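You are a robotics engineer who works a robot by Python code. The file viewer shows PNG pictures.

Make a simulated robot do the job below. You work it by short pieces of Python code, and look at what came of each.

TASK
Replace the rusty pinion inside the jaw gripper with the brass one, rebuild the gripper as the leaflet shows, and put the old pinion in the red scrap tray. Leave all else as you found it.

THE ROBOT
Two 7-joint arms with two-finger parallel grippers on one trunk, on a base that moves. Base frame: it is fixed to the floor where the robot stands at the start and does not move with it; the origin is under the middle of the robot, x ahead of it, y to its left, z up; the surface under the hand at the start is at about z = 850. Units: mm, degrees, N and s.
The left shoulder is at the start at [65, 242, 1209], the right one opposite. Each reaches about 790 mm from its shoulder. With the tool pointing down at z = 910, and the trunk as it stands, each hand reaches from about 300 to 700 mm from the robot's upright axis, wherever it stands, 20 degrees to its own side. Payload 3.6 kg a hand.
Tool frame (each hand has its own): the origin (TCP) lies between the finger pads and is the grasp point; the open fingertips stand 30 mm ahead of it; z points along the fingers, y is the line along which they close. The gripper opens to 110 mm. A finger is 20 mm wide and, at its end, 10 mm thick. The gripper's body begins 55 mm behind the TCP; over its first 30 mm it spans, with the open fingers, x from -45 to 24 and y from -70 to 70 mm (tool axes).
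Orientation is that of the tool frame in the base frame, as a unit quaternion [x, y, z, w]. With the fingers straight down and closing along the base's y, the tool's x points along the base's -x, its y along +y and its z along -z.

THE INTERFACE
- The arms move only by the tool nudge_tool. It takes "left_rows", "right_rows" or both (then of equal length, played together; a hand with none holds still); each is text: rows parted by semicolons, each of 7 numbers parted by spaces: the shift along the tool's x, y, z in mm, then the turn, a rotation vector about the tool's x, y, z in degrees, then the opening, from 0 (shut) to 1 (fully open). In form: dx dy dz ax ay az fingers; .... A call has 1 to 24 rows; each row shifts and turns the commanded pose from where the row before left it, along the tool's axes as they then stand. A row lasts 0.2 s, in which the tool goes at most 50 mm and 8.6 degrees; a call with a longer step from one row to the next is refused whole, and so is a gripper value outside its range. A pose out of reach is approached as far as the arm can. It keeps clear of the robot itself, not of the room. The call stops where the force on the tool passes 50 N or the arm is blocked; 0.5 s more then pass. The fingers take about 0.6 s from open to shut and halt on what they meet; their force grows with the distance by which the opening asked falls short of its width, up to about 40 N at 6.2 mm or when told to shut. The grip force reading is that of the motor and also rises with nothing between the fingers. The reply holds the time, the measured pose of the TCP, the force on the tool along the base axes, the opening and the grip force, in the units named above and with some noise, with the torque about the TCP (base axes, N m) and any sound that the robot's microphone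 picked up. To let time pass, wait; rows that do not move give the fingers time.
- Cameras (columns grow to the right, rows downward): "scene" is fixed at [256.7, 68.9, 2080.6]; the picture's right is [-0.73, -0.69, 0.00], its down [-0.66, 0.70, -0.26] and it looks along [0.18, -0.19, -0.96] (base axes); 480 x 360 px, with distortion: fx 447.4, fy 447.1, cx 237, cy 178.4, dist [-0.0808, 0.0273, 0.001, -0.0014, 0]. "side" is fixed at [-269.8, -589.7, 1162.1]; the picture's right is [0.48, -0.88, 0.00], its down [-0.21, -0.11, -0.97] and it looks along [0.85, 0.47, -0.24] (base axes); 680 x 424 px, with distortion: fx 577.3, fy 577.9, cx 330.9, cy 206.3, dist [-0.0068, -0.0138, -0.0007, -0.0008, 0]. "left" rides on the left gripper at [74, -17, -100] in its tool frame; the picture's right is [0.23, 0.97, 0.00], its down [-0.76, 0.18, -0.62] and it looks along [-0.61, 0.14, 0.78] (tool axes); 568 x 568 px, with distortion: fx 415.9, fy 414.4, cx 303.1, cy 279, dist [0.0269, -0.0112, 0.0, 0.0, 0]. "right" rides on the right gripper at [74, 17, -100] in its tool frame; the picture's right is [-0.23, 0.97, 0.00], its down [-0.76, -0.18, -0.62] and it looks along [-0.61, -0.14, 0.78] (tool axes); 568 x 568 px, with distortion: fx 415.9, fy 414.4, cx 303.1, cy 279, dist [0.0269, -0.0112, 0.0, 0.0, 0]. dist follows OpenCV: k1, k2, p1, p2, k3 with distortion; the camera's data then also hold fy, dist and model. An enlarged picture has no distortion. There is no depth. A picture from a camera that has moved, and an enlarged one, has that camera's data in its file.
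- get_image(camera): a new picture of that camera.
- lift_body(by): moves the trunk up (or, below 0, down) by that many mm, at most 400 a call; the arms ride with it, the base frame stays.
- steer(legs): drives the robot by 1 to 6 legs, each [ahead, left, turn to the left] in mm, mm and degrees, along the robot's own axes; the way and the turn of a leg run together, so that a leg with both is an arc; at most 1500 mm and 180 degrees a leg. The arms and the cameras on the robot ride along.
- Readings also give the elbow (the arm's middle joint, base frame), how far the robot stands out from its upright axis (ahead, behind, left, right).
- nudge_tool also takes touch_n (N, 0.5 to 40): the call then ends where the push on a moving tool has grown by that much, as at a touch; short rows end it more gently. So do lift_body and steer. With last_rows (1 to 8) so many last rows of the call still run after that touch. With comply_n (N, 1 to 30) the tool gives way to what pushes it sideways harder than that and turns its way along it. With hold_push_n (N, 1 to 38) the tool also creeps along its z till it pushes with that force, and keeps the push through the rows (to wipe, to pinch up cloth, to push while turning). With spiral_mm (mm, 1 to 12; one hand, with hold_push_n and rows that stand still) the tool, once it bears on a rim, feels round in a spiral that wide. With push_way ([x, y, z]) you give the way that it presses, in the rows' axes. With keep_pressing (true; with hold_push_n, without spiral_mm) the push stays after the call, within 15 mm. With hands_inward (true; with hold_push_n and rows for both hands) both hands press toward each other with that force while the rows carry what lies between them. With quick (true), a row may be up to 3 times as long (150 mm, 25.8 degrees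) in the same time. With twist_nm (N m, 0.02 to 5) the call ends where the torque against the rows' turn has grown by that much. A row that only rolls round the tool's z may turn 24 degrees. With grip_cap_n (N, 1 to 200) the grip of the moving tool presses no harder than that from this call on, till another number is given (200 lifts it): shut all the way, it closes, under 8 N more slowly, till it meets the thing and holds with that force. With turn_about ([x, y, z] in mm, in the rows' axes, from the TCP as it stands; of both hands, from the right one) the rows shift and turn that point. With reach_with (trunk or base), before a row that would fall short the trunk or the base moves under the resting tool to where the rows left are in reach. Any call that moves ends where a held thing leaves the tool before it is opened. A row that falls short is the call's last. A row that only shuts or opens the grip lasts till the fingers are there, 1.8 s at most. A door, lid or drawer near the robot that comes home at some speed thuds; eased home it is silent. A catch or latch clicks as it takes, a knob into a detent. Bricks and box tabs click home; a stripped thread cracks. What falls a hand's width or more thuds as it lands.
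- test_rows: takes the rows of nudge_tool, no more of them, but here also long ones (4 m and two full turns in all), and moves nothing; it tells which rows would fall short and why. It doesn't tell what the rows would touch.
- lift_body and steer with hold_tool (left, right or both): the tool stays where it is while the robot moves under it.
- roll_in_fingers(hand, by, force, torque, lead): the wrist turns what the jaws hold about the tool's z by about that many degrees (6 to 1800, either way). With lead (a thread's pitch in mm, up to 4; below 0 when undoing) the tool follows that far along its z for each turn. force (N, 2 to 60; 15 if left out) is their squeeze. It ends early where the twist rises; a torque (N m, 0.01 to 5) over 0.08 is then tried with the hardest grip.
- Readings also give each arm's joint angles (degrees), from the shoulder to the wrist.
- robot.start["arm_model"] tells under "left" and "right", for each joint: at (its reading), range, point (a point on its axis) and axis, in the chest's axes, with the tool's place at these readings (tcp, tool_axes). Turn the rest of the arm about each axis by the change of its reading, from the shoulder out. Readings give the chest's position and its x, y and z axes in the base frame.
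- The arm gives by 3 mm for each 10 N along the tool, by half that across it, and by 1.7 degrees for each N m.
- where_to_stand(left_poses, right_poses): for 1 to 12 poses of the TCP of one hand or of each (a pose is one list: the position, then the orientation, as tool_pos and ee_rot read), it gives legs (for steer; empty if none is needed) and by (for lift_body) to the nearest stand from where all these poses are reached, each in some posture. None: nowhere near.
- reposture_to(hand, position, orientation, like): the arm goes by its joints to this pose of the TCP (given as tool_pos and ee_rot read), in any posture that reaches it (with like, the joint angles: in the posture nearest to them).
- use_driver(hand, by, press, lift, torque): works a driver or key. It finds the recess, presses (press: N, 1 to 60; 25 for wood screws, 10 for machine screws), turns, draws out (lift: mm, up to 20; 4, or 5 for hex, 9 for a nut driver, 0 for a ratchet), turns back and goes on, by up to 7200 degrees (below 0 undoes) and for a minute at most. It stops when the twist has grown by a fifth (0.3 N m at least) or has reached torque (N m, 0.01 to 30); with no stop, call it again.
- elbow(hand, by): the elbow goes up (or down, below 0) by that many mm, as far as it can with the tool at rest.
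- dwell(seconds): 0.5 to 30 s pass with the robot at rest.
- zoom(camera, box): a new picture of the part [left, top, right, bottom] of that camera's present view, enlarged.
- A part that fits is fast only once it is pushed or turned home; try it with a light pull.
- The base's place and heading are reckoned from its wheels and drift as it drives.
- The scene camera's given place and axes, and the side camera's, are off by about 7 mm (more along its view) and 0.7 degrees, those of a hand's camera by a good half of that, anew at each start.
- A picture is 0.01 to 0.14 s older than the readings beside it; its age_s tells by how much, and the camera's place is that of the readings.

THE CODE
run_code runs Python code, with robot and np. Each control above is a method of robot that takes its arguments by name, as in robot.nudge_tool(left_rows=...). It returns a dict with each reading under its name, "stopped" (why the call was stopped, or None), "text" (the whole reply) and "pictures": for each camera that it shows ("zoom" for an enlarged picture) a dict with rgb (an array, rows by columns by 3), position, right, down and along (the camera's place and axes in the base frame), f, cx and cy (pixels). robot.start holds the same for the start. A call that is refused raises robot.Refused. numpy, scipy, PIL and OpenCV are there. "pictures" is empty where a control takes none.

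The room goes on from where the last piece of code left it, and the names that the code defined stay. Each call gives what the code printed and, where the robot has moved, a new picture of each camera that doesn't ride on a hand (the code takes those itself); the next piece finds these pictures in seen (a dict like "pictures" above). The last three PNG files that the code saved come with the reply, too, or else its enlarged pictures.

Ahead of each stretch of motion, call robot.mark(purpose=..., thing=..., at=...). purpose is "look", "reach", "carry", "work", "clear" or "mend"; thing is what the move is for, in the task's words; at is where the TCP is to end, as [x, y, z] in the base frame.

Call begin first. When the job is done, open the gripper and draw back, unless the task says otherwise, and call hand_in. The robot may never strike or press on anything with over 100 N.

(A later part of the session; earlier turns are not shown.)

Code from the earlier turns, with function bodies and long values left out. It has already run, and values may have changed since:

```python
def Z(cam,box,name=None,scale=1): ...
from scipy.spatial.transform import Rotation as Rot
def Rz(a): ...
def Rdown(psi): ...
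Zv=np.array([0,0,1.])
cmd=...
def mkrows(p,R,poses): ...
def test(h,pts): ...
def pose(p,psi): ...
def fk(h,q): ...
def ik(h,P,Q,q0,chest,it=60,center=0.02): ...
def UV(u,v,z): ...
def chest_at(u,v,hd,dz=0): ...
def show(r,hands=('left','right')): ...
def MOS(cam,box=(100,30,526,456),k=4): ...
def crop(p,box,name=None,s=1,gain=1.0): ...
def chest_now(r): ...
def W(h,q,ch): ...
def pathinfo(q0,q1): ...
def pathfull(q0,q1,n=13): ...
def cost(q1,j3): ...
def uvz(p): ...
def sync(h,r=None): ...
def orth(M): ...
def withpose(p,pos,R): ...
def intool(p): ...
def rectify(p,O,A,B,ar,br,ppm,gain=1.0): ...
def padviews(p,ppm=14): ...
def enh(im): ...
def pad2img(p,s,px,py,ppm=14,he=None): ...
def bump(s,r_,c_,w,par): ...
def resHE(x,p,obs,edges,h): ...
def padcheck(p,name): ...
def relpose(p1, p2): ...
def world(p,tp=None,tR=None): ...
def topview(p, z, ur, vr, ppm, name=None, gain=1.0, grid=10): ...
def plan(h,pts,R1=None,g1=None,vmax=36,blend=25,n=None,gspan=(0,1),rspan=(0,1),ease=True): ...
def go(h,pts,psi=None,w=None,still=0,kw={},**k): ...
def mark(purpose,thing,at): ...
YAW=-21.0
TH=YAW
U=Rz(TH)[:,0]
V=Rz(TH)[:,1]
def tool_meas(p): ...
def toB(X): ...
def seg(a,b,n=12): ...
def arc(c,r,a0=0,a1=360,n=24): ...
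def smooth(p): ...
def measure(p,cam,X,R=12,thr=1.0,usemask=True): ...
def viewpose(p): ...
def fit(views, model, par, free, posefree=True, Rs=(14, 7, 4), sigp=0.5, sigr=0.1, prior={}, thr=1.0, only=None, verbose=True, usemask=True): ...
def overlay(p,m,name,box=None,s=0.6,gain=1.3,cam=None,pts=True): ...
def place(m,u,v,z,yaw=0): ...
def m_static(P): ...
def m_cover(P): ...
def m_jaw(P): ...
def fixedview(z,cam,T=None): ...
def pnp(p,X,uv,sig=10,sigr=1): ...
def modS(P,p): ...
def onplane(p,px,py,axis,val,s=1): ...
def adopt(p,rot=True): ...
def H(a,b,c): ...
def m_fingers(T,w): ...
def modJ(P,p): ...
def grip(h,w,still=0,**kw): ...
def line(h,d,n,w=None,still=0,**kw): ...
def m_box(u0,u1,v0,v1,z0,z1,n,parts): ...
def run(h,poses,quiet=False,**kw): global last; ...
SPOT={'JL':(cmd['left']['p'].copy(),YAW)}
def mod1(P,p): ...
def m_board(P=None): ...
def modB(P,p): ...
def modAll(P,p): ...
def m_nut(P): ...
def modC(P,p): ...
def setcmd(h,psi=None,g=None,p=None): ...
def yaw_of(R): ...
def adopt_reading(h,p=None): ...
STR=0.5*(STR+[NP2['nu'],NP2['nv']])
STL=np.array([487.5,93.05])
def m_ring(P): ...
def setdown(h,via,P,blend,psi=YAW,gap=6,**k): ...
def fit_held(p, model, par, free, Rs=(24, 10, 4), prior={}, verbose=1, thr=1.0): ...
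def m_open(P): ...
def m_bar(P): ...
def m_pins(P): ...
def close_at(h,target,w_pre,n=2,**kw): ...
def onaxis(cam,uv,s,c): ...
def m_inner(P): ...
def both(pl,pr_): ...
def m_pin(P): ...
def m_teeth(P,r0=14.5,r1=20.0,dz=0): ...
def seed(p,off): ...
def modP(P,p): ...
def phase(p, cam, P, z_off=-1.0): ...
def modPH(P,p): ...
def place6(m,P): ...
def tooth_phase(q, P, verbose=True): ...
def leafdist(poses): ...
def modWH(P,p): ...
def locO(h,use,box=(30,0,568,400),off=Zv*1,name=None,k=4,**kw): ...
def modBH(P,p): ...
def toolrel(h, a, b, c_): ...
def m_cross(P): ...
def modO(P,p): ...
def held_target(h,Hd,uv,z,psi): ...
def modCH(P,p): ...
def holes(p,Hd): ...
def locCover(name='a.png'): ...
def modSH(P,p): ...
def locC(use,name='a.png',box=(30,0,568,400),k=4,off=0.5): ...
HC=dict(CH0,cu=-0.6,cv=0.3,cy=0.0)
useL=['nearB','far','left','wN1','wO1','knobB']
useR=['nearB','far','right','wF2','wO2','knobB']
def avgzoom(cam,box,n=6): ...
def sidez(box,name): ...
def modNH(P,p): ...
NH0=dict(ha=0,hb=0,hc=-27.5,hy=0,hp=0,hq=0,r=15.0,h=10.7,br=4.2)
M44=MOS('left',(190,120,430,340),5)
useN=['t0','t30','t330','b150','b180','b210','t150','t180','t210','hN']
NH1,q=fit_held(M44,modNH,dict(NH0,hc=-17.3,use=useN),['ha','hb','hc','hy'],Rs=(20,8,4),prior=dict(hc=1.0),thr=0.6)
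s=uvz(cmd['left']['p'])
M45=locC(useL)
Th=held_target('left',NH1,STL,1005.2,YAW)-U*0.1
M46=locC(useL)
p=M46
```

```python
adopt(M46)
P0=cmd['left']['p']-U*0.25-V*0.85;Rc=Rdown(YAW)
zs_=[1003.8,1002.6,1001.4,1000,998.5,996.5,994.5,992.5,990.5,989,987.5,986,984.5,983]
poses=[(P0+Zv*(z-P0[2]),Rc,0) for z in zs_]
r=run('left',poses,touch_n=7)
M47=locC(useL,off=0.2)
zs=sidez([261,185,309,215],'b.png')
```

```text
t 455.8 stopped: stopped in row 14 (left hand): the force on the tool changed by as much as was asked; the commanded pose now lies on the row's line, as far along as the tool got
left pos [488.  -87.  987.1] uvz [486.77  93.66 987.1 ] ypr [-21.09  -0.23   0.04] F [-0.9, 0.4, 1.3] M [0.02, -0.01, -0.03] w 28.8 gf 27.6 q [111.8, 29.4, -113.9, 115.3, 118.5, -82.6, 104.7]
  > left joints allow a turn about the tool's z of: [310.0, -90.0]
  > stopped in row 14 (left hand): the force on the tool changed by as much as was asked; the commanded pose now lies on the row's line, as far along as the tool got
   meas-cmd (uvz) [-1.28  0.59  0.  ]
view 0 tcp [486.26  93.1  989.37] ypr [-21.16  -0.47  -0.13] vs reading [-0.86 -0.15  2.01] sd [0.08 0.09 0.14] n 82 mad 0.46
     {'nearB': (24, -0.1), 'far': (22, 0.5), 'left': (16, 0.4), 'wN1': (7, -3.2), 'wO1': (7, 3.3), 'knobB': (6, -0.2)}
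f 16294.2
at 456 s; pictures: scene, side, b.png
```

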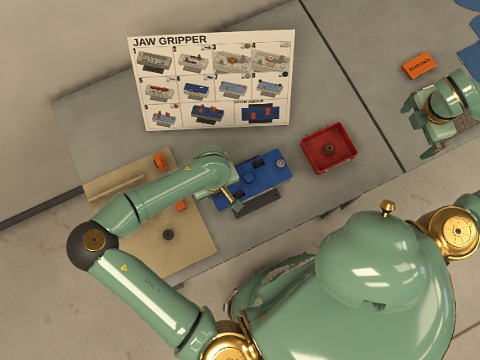

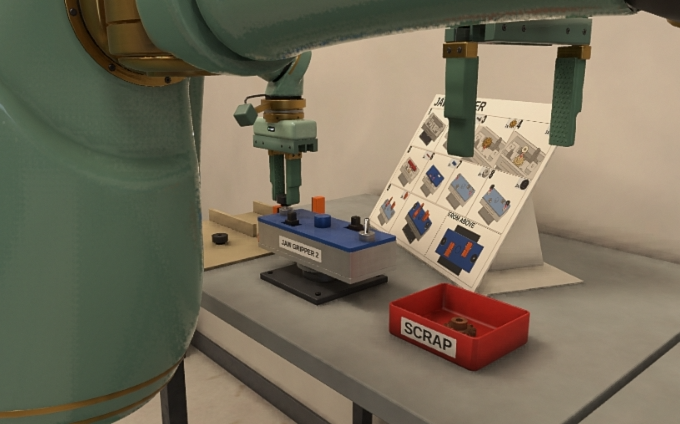

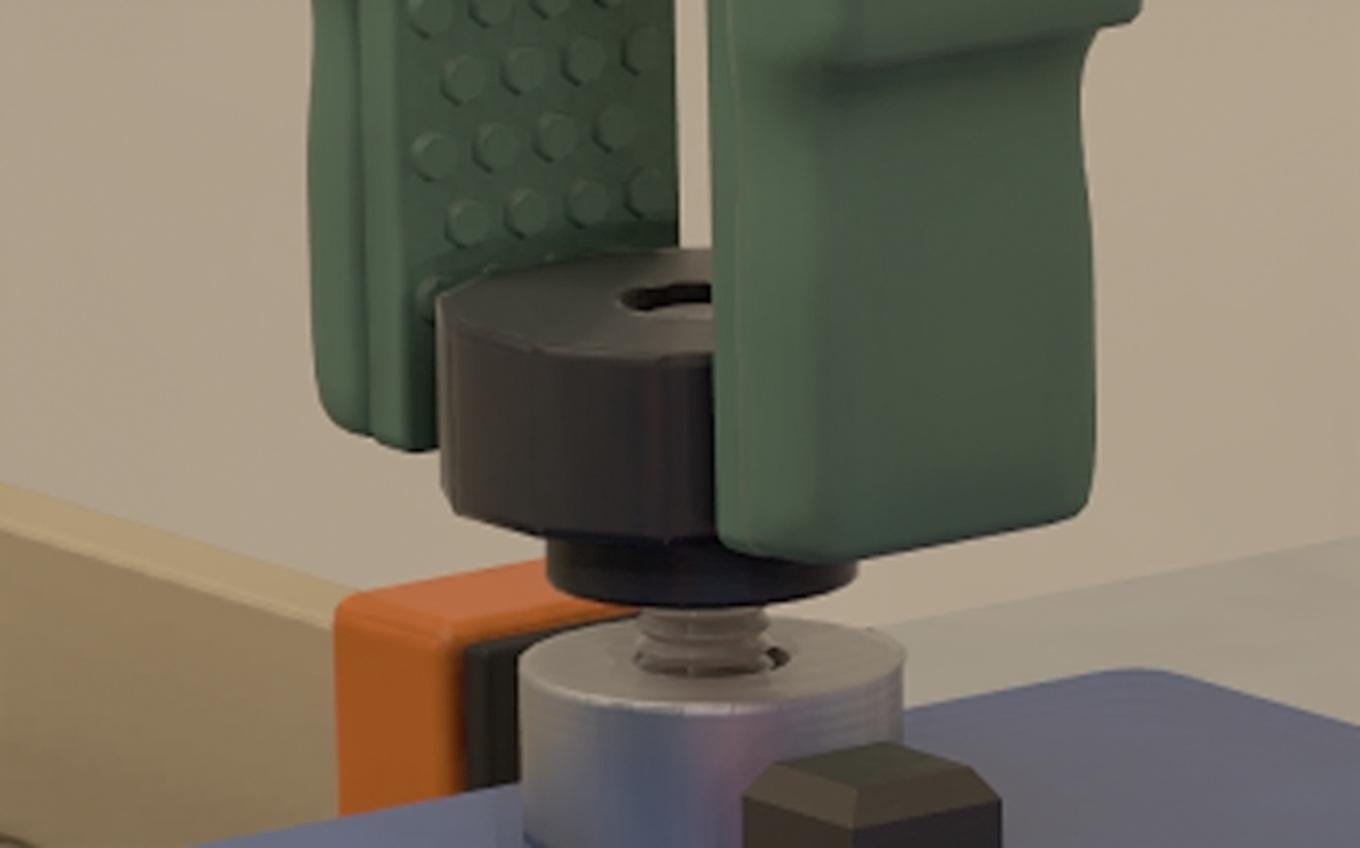

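```python
p=M47;p['T']=(UV(488.0,93.1,987.3),tool_meas(p)[1]);fit([p],modC,HC,[],Rs=(10,6,4),verbose=2)
mark('work','first thumb nut',UV(STL[0],STL[1],982))
r=robot.roll_in_fingers(hand='left',by=1800,force=25,torque=0.5,lead=1.25);last=r
print(r['text'][:1500]);show(r,('left',))
zs=sidez([261,185,309,215],'b.png')
```

```text
view 0 tcp [487.94  93.16 988.  ] ypr [-21.12  -0.19   0.02] vs reading [ 0.82 -0.08  0.64] sd [0.07 0.07 0.1 ] n 89 mad 0.22
     {'nearB': (22, 0.1), 'far': (22, -0.1), 'left': (16, -0.3), 'wN1': (12, 0.3), 'wO1': (8, -0.7), 'knobB': (9, 0.2)}
time: 516.0
left_tool_pos: [488.5, -88.6, 984.1]
left_ee_rot: [-0.406, 0.914, 0.005, 0.004]
left_wrist_force: [-0.8, 0.0, 0.8]
left_mean force: [0.42, -0.33, -0.53]
left_moment: [0.0, 0.01, 0.01]
left_gripper_width: 45.0
left_grasp_force: 0.1
left_joint angles: [82.8, 32.1, -81.2, 114.7, 120.0, -119.3, -170.8]
left_elbow: [513.5, 198.4, 1148.0]
right_tool_pos: [217.3, -492.2, 1128.4]
right_ee_rot: [-0.501, 0.866, -0.002, 0.001]
right_wrist_force: [0.4, -1.1, 0.1]
right_mean force: [-0.29, -0.11, -0.41]
right_moment: [-0.01, 0.0, 0.0]
right_gripper_width: 110.0
right_grasp_force: 0.0
right_joint angles: [98.3, 89.9, -66.2, 136.3, -122.7, 136.3, 98.1]
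right_elbow: [-34.8, -600.3, 1227.6]
trunk travel left (down, up): [-330.0, 434.0]
robot x, y, heading: [67.7, -53.9, -19.7]
stands out: [470.0, 328.0, 446.0, 620.0]
chest position: [110.1, -64.8, 1216.1]
chest axes: [[0.9343, -0.3348, -0.1227], [0.3374, 0.9414, 0.0001], [0.1154, -0.0415, 0.9924]]
fingers rolled: 1190.0
strokes: 7
t 516.0 stopped: None
left pos [488.5 -88.6 984.1] uvz [487.81  92.35 984.1 ] ypr [47.9  -0.65  0.34] F [-0.8, 0.0, 0.8] M [0.0, 0.01, 0.01] w 45.0 gf 0.1 q [82.8, 32.1, -81.2, 114.7, 120.0, -119.3, -170.8]
  > fingers rolled: 1190.0
  > strokes: 7
f 16294.2
at 516 s; pictures: scene, side, b.png
```

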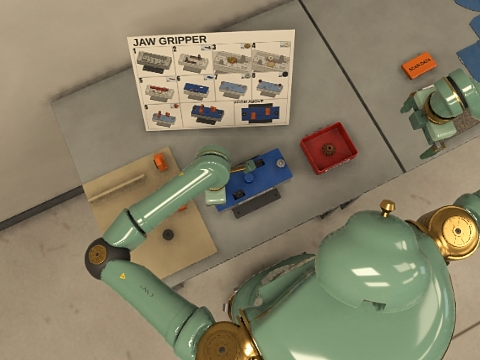

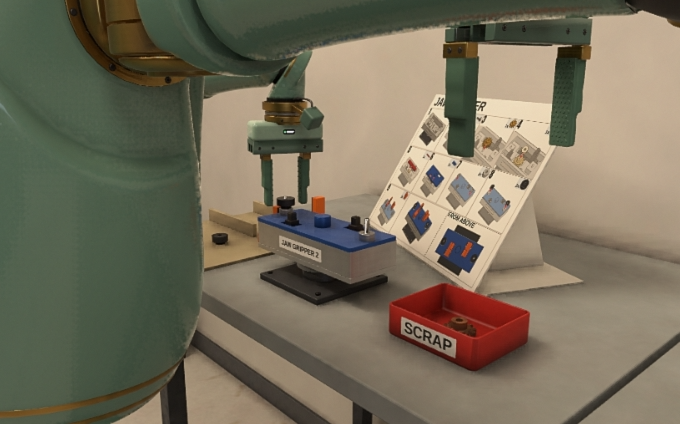

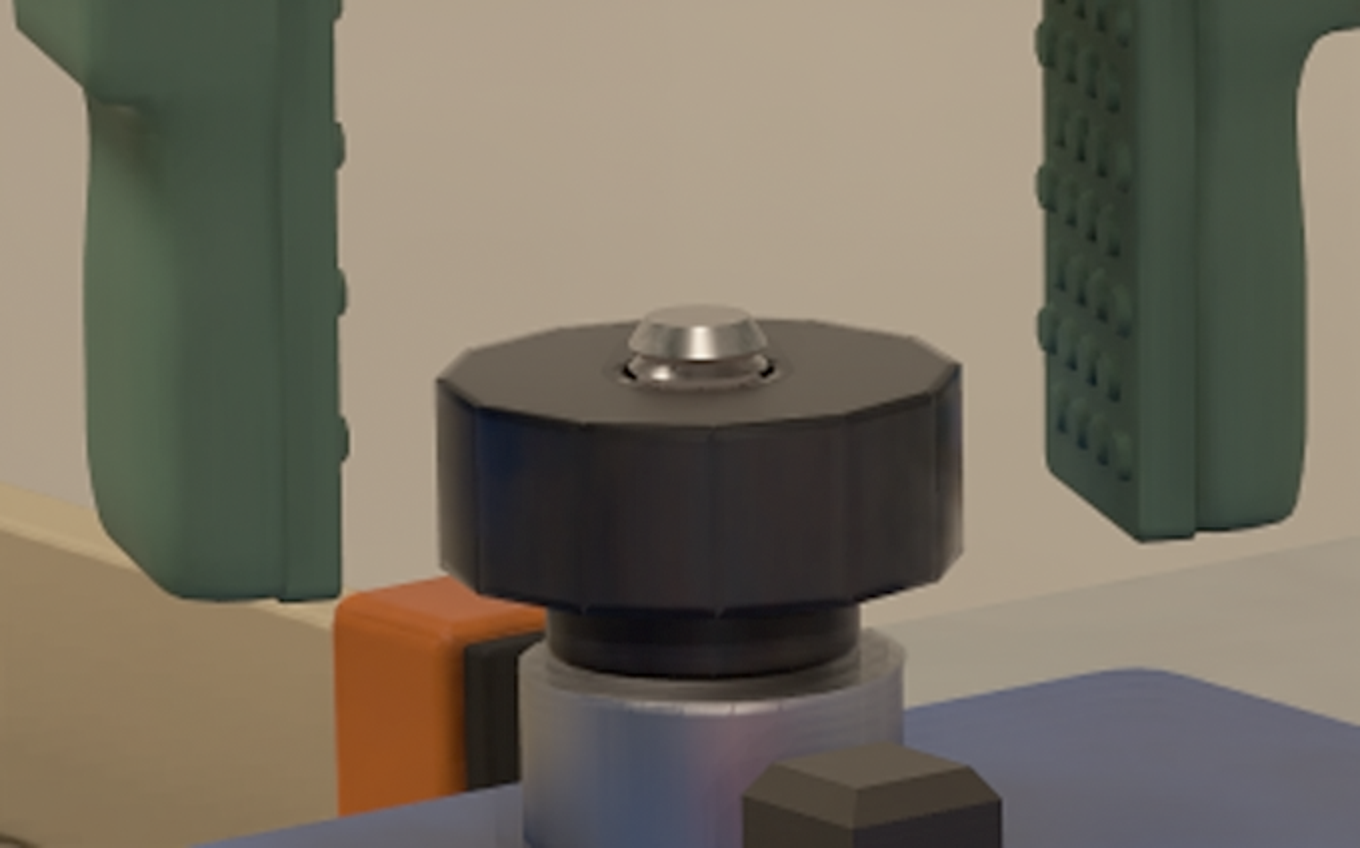

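```python
r=robot.roll_in_fingers(hand='left',by=720,force=25,torque=0.5,lead=1.25);last=r
show(r,('left',));print(r['text'][-400:])
zs=sidez([261,185,309,215],'b.png')
```

```text
t 560.9 stopped: the twist at the wrist rose to the torque asked for
left pos [489.6 -87.7 983.1] uvz [488.51  93.58 983.1 ] ypr [-161.24   -0.13   -0.6 ] F [-0.3, 0.0, -0.6] M [-0.05, 0.0, 0.01] w 44.8 gf 0.0 q [102.0, 31.6, -103.4, 114.4, 118.4, -94.4, -30.7]
  > fingers rolled: 384.0
  > strokes: 5
  > stopped: the twist at the wrist rose to the torque asked for
, 98.1]
right_elbow: [-33.7, -602.7, 1227.1]
trunk travel left (down, up): [-330.0, 434.0]
robot x, y, heading: [67.7, -53.9, -19.7]
stands out: [480.0, 328.0, 446.0, 620.0]
chest position: [110.1, -64.8, 1216.1]
chest axes: [[0.9343, -0.3348, -0.1226], [0.3374, 0.9414, 0.0001], [0.1154, -0.0415, 0.9925]]
fingers rolled: 384.0
strokes: 5
stopped: the twist at the wrist rose to the torque asked for
f 16294.2
at 561 s; pictures: scene, side, b.png
```

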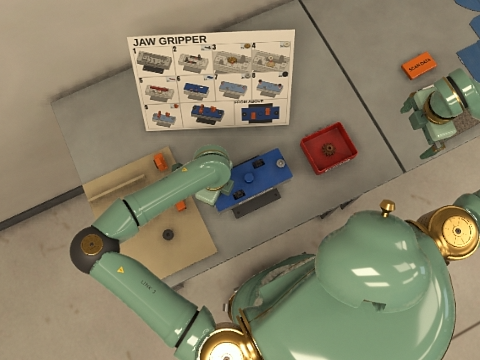

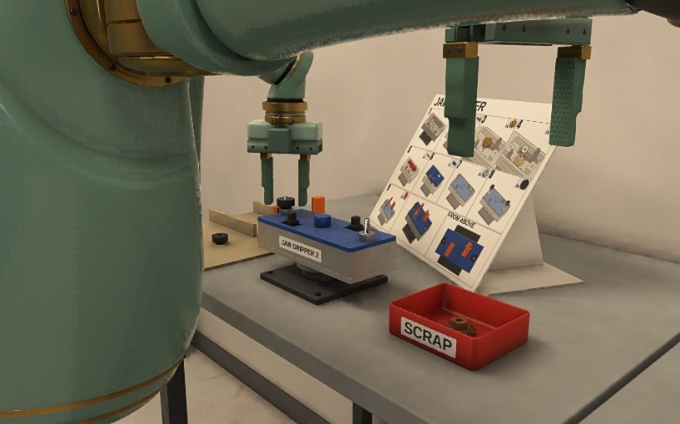

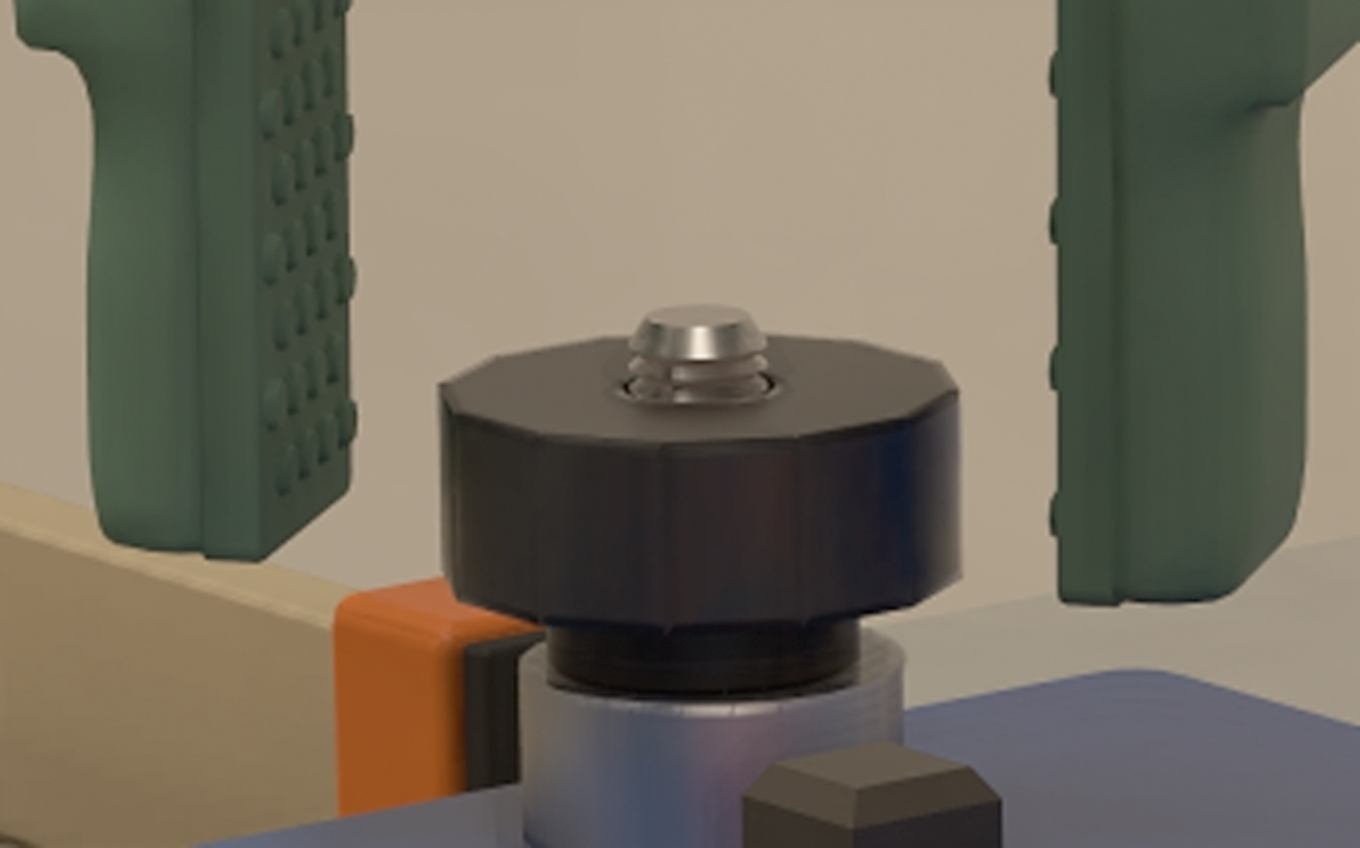

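```python
pp=MOS('left',(190,120,430,340),3)
adopt_reading('left',pp);cmd['left']['g']=45/110;t=uvz(cmd['left']['p'])
S=SPOT['NR'][0];mark('reach','second thumb nut',S);s=uvz(S)
poses=plan('left',[UV(t[0],t[1],1014),UV(s[0],s[1]+0.7,1000),UV(s[0],s[1]+0.7,900)],Rdown(YAW),42/110,blend=[14,45],rspan=(0.0,0.9),n=24)
R0=cmd['left']['R'];rv=Rot.from_matrix(R0.T@Rdown(YAW)).as_rotvec();print(np.degrees(rv))
fr=np.clip(np.cumsum(np.r_[0.3,0.7,np.ones(16),0.7,0.3,np.zeros(4)]),0,None);fr/=fr[-1]
poses=[(P_,R0@Rot.from_rotvec(rv*f).as_matrix(),g_) for (P_,_,g_),f in zip(poses,fr)]
for P_,R_,g_ in poses[::2]: print(uvz(P_),yaw_of(R_)[0])
print(robot.test_rows(left_rows=mkrows(cmd['left']['p'],R0,poses))['text'])
Z('side',[250,165,405,275],'b.png')
```

```text
[  -0.52   -0.73 -140.23]
[487.68  92.84 991.57] -158.89295772655007
[ 487.12   95.69 1009.61] -145.64914282575933
[ 483.16  116.11 1012.02] -130.0681686931767
[ 478.59  139.66 1010.01] -114.4871170184988
[ 473.7   164.86 1007.86] -98.90596276826372
[ 468.62  191.05 1005.63] -83.32472424867115
[ 463.48  217.55 1003.15] -67.74345279493033
[458.78 241.73 993.62] -52.16221228749994
[456.21 255.   972.29] -36.58105482367316
[455.8 257.1 948.4] -23.337152105418596
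[455.8  257.1  926.68] -20.99999999999999
[455.8 257.1 908. ] -20.99999999999999
every row is in reach
at 561 s; pictures: scene, side, b.png
```

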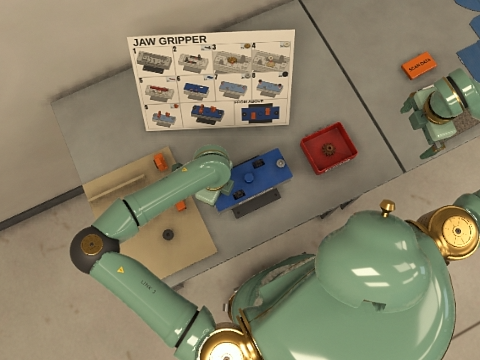

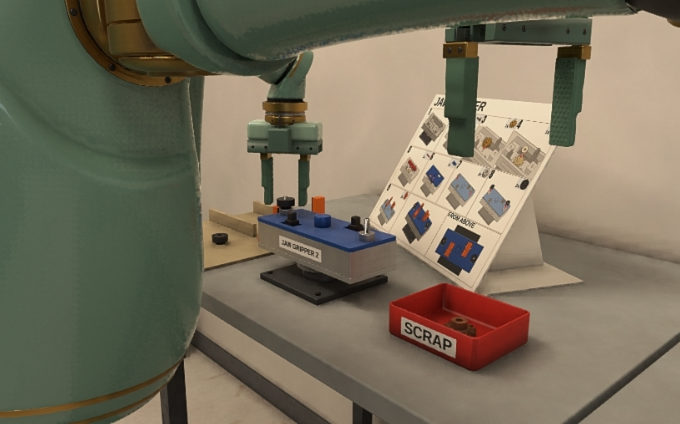

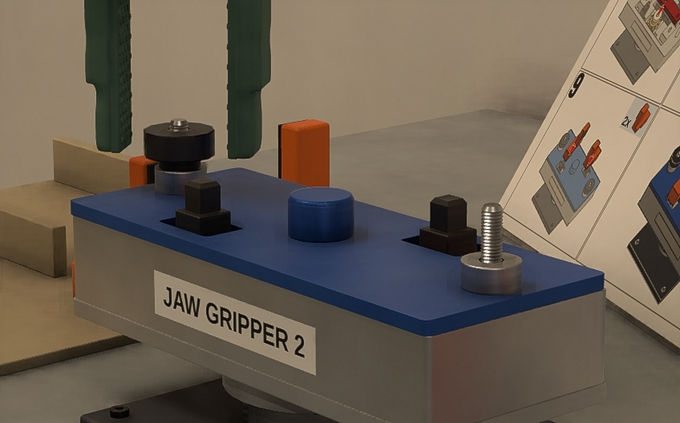

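```python
poses=[(P_+Zv*(3 if P_[2]<960 else 0),R_,g_) for P_,R_,g_ in poses]
r=run('left',poses)
M48=MOS('left',(190,110,430,330),5);M48['id']=48
tz=uvz(tool_meas(M48)[0]);print(tz)
NHs=dict(NH0,ha=s[0]-tz[0],hb=s[1]+0.7-tz[1],hc=873.1-tz[2])
q=dict(M48);q['T']=(np.zeros(3),Rdown(TH));overlay(q,modNH(NHs,q),'a.png',s=0.8);print(NHs)
```

```text
t 566.2 stopped: None
left pos [516.4  75.9 903.2] uvz [454.9  255.92 903.2 ] ypr [-21.2    0.15   0.2 ] F [-0.2, 0.5, 1.3] M [-0.02, -0.03, 0.05] w 42.8 gf 0.2 q [103.6, 58.2, -123.4, 122.2, 99.2, -76.7, 85.9]
  > left joints allow a turn about the tool's z of: [260.0, -90.0]
   meas-cmd (uvz) [-0.9  -1.18  0.2 ]
[455.85 256.12 903.13]
{'ha': np.float64(-0.05187628685104073), 'hb': np.float64(0.9763467107903807), 'hc': np.float64(-30.03154993898147), 'hy': 0, 'hp': 0, 'hq': 0, 'r': 15.0, 'h': 9.55, 'br': 4.08}
at 566 s; pictures: scene, side, a.png
```

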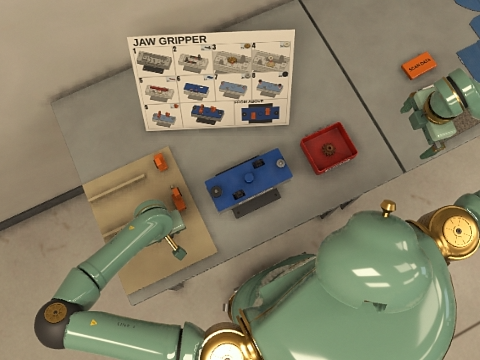

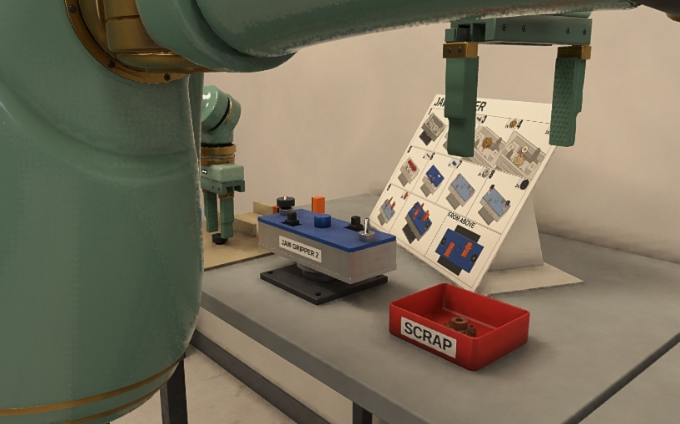

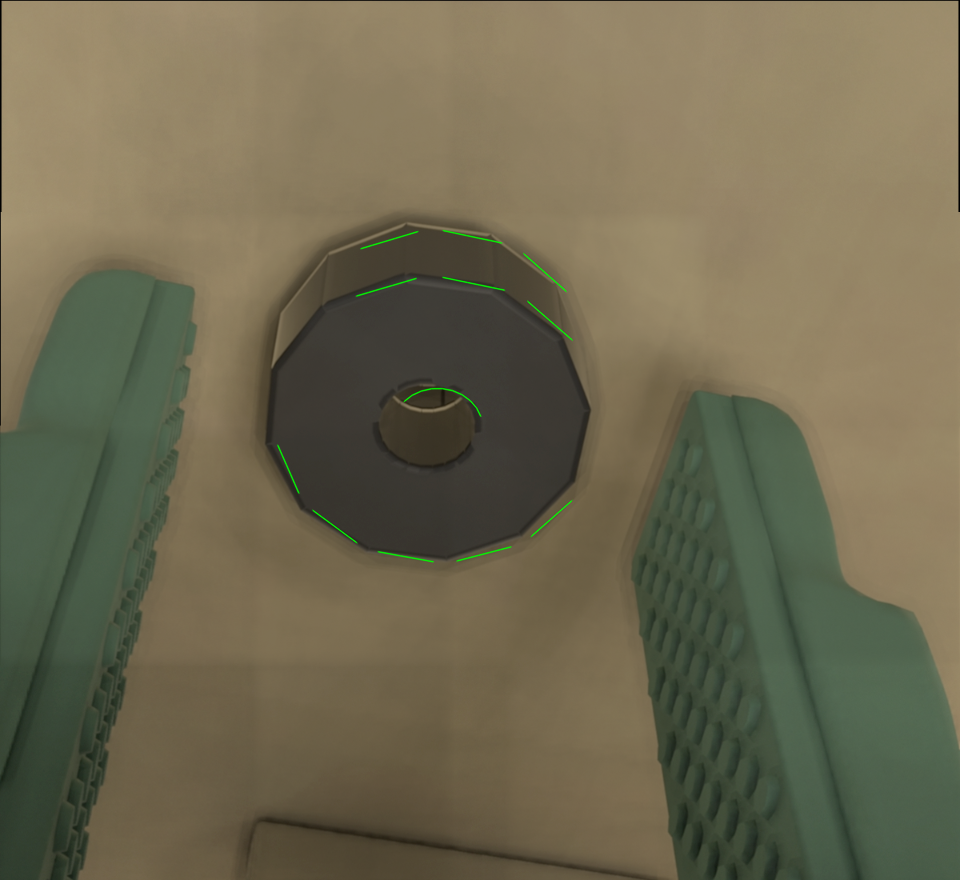

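```python
NH,q=fit_held(M48,modNH,dict(NHs,ha=-0.2,hb=0.1,hy=3),['ha','hb','hc','hy'],Rs=(16,8,4),prior=dict(hc=1.0),thr=0.6)
assert abs(NH['ha'])<2 and abs(NH['hb'])<2 and abs(NH['hc']+30.2)<1.5
adopt_reading('left',M48)
hc=NH['hc']+0.4
T=cmd['left']['p']+toolrel('left',NH['ha']-0.25,NH['hb'],hc+17.5);print(uvz(T))
psi=YAW+NH['hy']*0.5
poses=plan('left',[T],Rdown(psi),35/110,n=3)
r=run('left',poses+[(T,Rdown(psi),35/110),(T,Rdown(psi),0)],grip_cap_n=30)
M49=MOS('left',(190,120,430,340),5);M49['id']=49
NH2,q=fit_held(M49,modNH,dict(NH0,hc=-17.8,hy=1.5,use=useN),['ha','hb','hc','hy'],Rs=(20,8,4),prior=dict(hc=1.0),thr=0.6)
overlay(q,modNH(NH2,q),'a.png',s=0.7);print(uvz(tool_meas(M49)[0]))
```

```text
held: {'ha': -0.07, 'hb': -0.05, 'hc': -30.23, 'hy': 4.27} n 76 mad 0.25
[455.51 256.11 890.8 ]
t 568.1 stopped: None
left pos [518.   76.8 891.2] uvz [456.07 257.33 891.2 ] ypr [-18.64   0.     0.  ] F [-0.6, 0.7, 0.9] M [0.0, -0.02, -0.05] w 28.8 gf 26.9 q [101.7, 57.7, -123.5, 121.2, 97.1, -75.0, 87.9]
  > left joints allow a turn about the tool's z of: [260.0, -80.0]
   meas-cmd (uvz) [0.57 1.23 0.4 ]
held: {'ha': -0.74, 'hb': -0.11, 'hc': -18.8, 'hy': 1.88} n 63 mad 0.19
[456.12 257.21 891.69]
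at 568 s; pictures: scene, side, a.png
```

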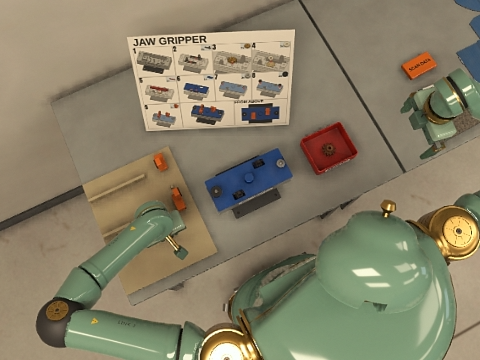

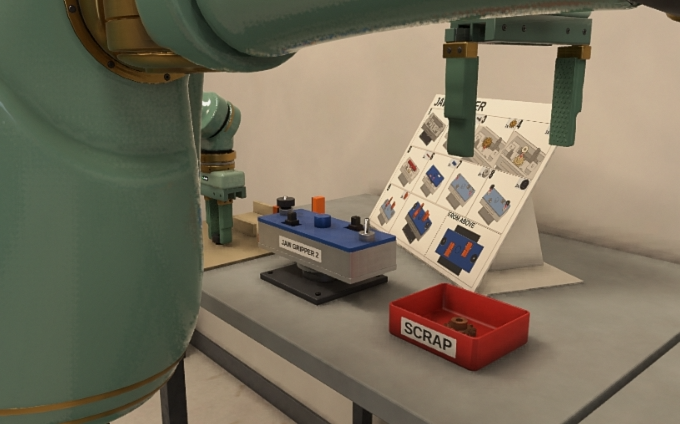

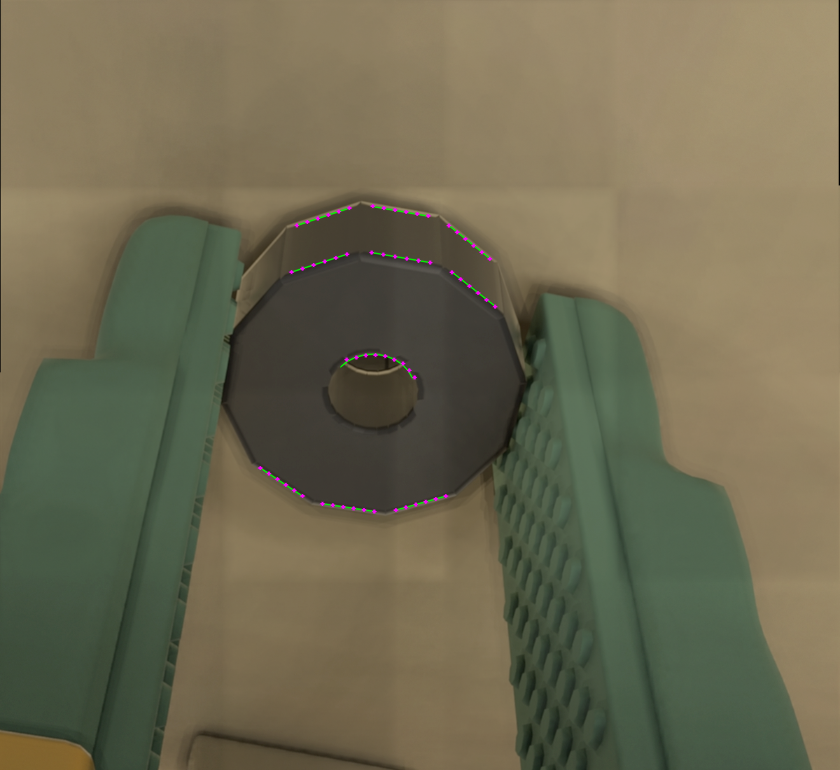

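```python
adopt_reading('left',M49);s=uvz(cmd['left']['p'])
NH2.update(ha=-1.0,hb=0,hc=-18.4)
Th=held_target('left',NH2,STR,1006.5,YAW)
mark('carry','second thumb nut',Th-Zv*19)
r=go('left',[UV(s[0],s[1],1022),Th+Zv*15,Th],YAW,blend=[70,12])
def locC2(use,guess):
    p=MOS('left',(30,0,568,400),4);p['id']=40;p['use']=use;best=None;t,R=tool_meas(p)
    for du,dz in((0,0.3),(1,0),(-1,0.6),(1.2,-0.7)):
        p['T']=(t+U*du+Zv*dz,R);fit([p],modC,HC,[],Rs=(20,10,4),verbose=0)
        n=p['obs'][3].sum()
        if best is None or n>best[0]: best=(n,p['T'])
    p['T']=best[1];fit([p],modC,HC,[],Rs=(4,),verbose=2);return p
M50=locC2(useR,None)
overlay(M50,modC(HC,M50),'a.png',s=0.55)
zs=sidez([343,198,391,228],'b.png')
```

```text
t 572.5 stopped: None
left pos [ 421.6 -263.5 1004.9] uvz [ 488.03  -94.91 1004.9 ] ypr [-21.2    0.15   0.2 ] F [0.8, 0.2, -0.3] M [0.0, 0.04, 0.01] w 28.8 gf 27.1 q [111.7, -4.3, -109.9, 88.6, 130.3, -83.3, 109.9]
  > left joints allow a turn about the tool's z of: [320.0, -90.0]
   meas-cmd (uvz) [-0.84 -0.45 -1.6 ]
view 0 tcp [ 487.62  -94.16 1005.19] ypr [-21.27   0.12   0.21] vs reading [-0.38  0.2  -0.45] sd [0.08 0.1  0.15] n 92 mad 0.21
     {'nearB': (27, -0.1), 'far': (26, 0.2), 'right': (15, -0.0), 'wF2': (10, 1.1), 'knobB': (14, -0.2)}
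f 16294.2
at 573 s; pictures: scene, side, a.png, b.png
```

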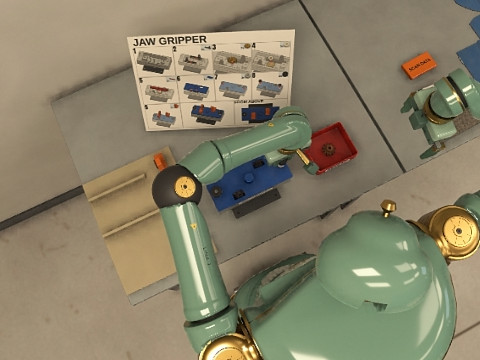

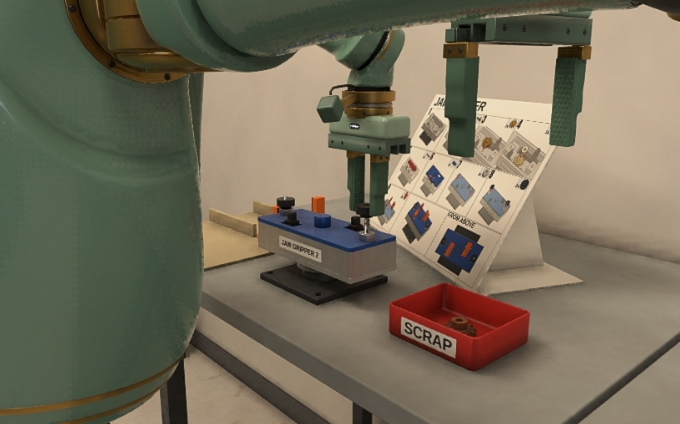

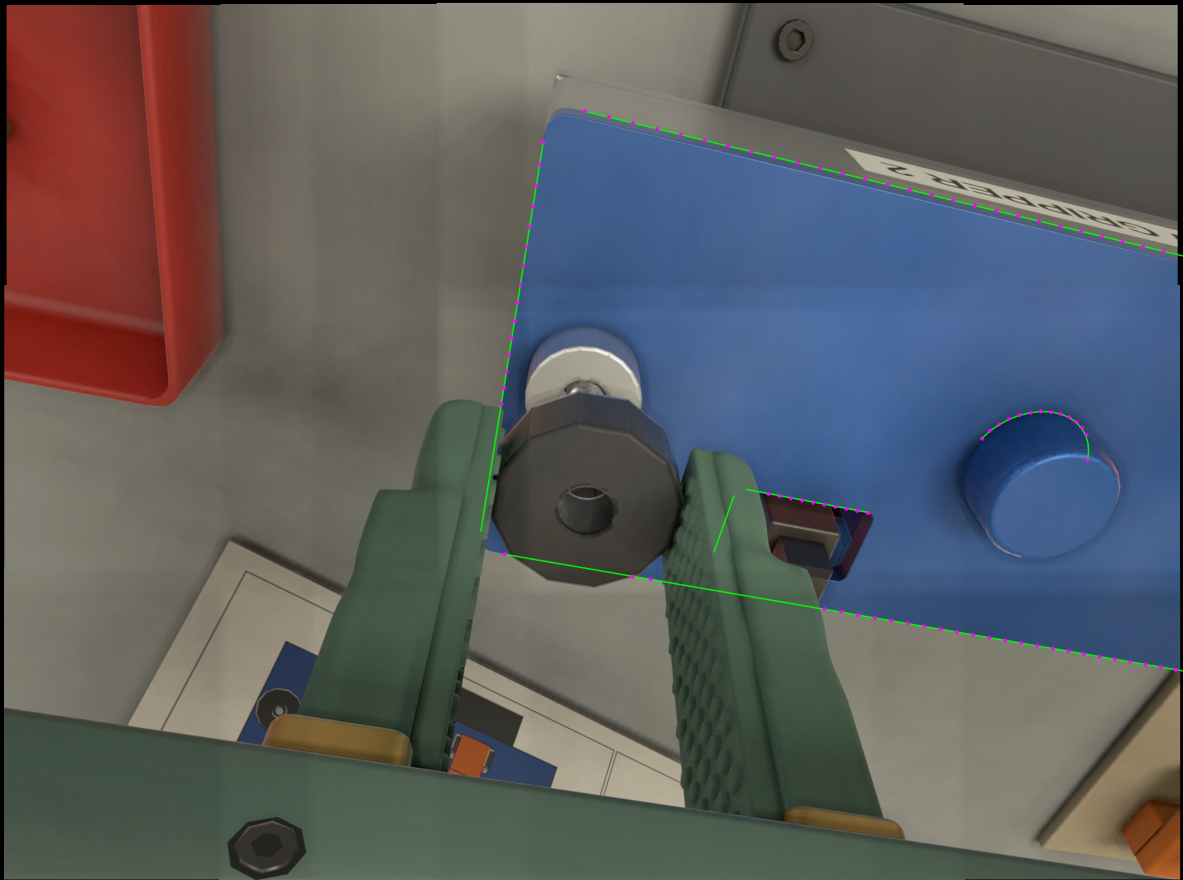

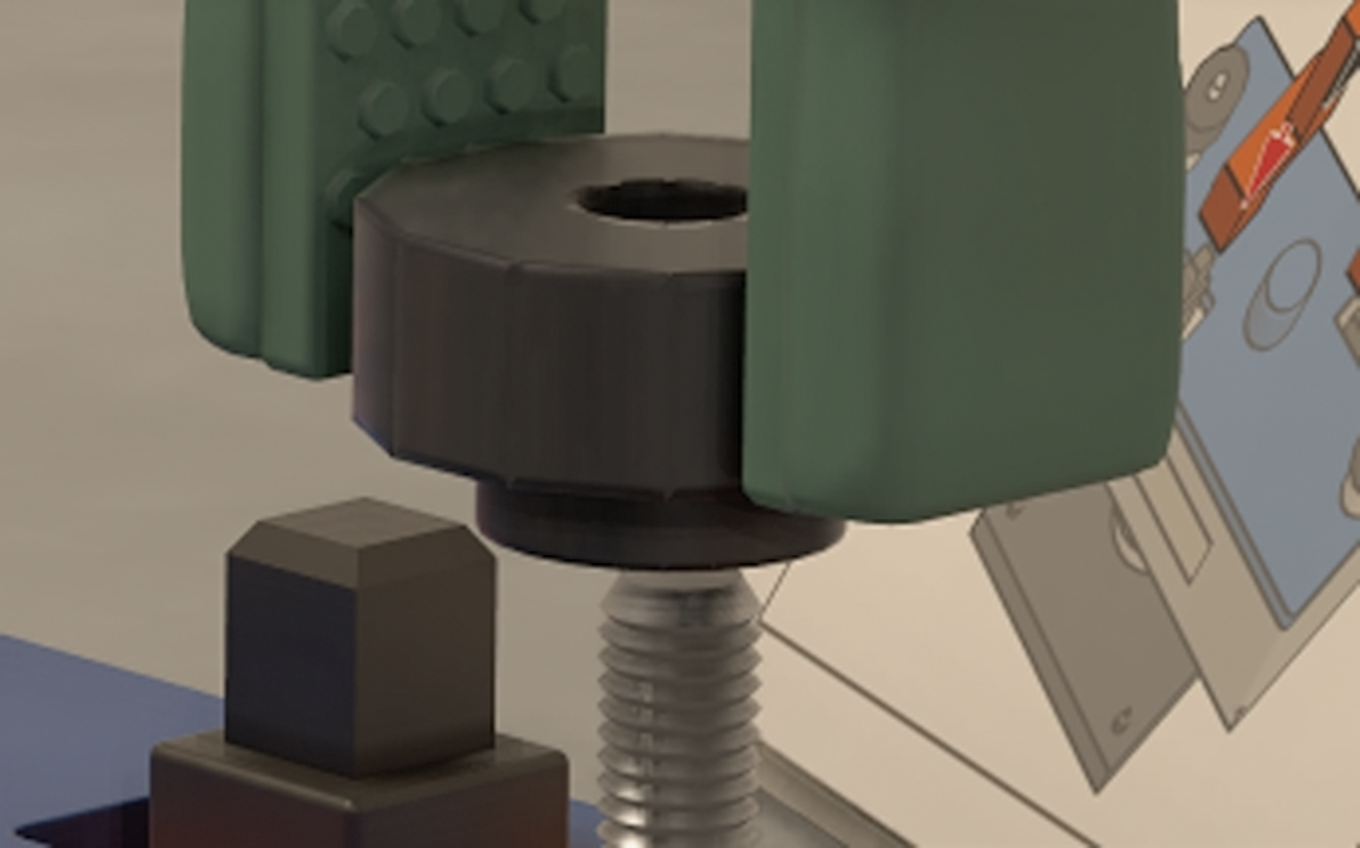

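```python
adopt(M50)
P0=cmd['left']['p']+U*0.9-V*0.35;Rc=Rdown(YAW)
zs_=[1004.4,1003.2,1001.8,1000.3,998.5,996.5,994.5,992.5,990.5,989,987.5,986,984.5,983]
poses=[(P0+Zv*(z-P0[2]),Rc,0) for z in zs_]
r=run('left',poses,touch_n=7)
M51=locC2(useR,None)
zs=sidez([343,208,391,238],'b.png')
```

```text
t 575.9 stopped: stopped in row 14 (left hand): the force on the tool changed by as much as was asked; the commanded pose now lies on the row's line, as far along as the tool got
left pos [ 422.4 -263.2  987.9] uvz [488.67 -94.34 987.9 ] ypr [-20.73  -0.25  -0.07] F [-0.3, 0.4, 1.1] M [0.03, 0.0, 0.01] w 28.8 gf 27.1 q [109.9, -4.7, -111.1, 88.4, 127.4, -81.3, 110.3]
  > left joints allow a turn about the tool's z of: [320.0, -90.0]
  > stopped in row 14 (left hand): the force on the tool changed by as much as was asked; the commanded pose now lies on the row's line, as far along as the tool got
   meas-cmd (uvz) [0.15 0.16 0.  ]
view 0 tcp [488.47 -94.22 987.81] ypr [-20.76  -0.36  -0.01] vs reading [-0.45  0.71 -0.09] sd [0.06 0.07 0.12] n 91 mad 0.17
     {'nearB': (25, -0.0), 'far': (29, 0.2), 'right': (13, -0.1), 'wF2': (11, 1.2), 'knobB': (13, -0.3)}
f 16294.2
at 576 s; pictures: scene, side, b.png
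```

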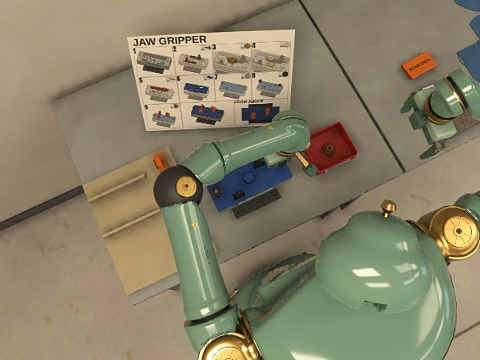

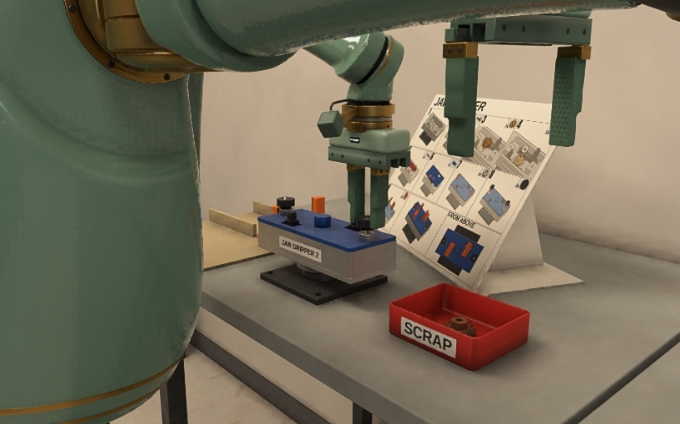

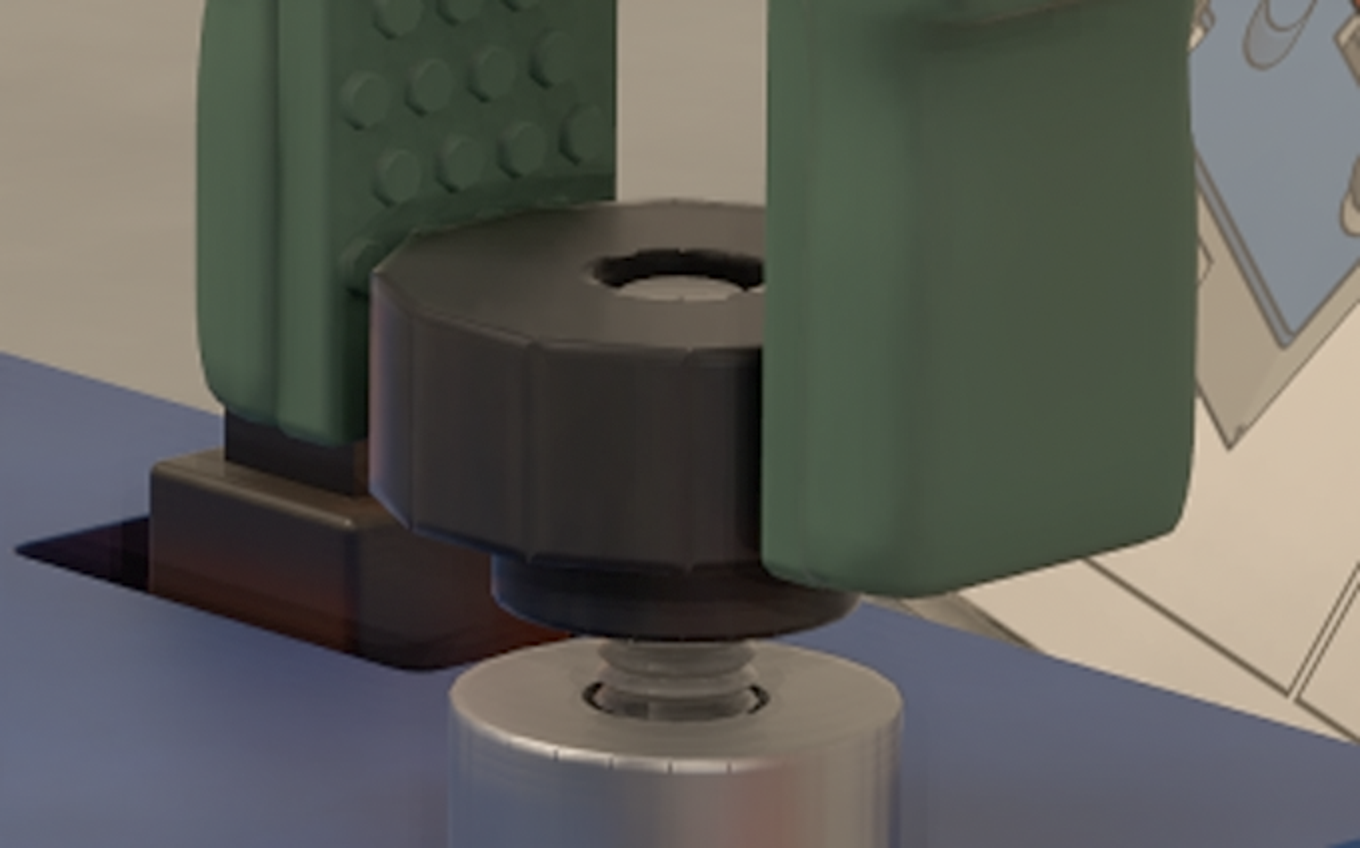

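```python
mark('work','second thumb nut',UV(STR[0],STR[1],982))
r=robot.roll_in_fingers(hand='left',by=1800,force=25,torque=0.5,lead=1.25);last=r
show(r,('left',))
zs=sidez([343,208,391,238],'b.png')
```

```text
t 636.6 stopped: None
left pos [ 422.5 -263.7  983.4] uvz [488.94 -94.77 983.4 ] ypr [38.43 -0.04  0.11] F [1.2, -0.6, -0.4] M [0.03, 0.0, -0.01] w 44.5 gf 0.0 q [80.1, -2.1, -79.4, 88.0, 116.4, -124.9, -171.1]
  > fingers rolled: 1200.0
  > strokes: 7
f 16294.2
at 637 s; pictures: scene, side, b.png
```

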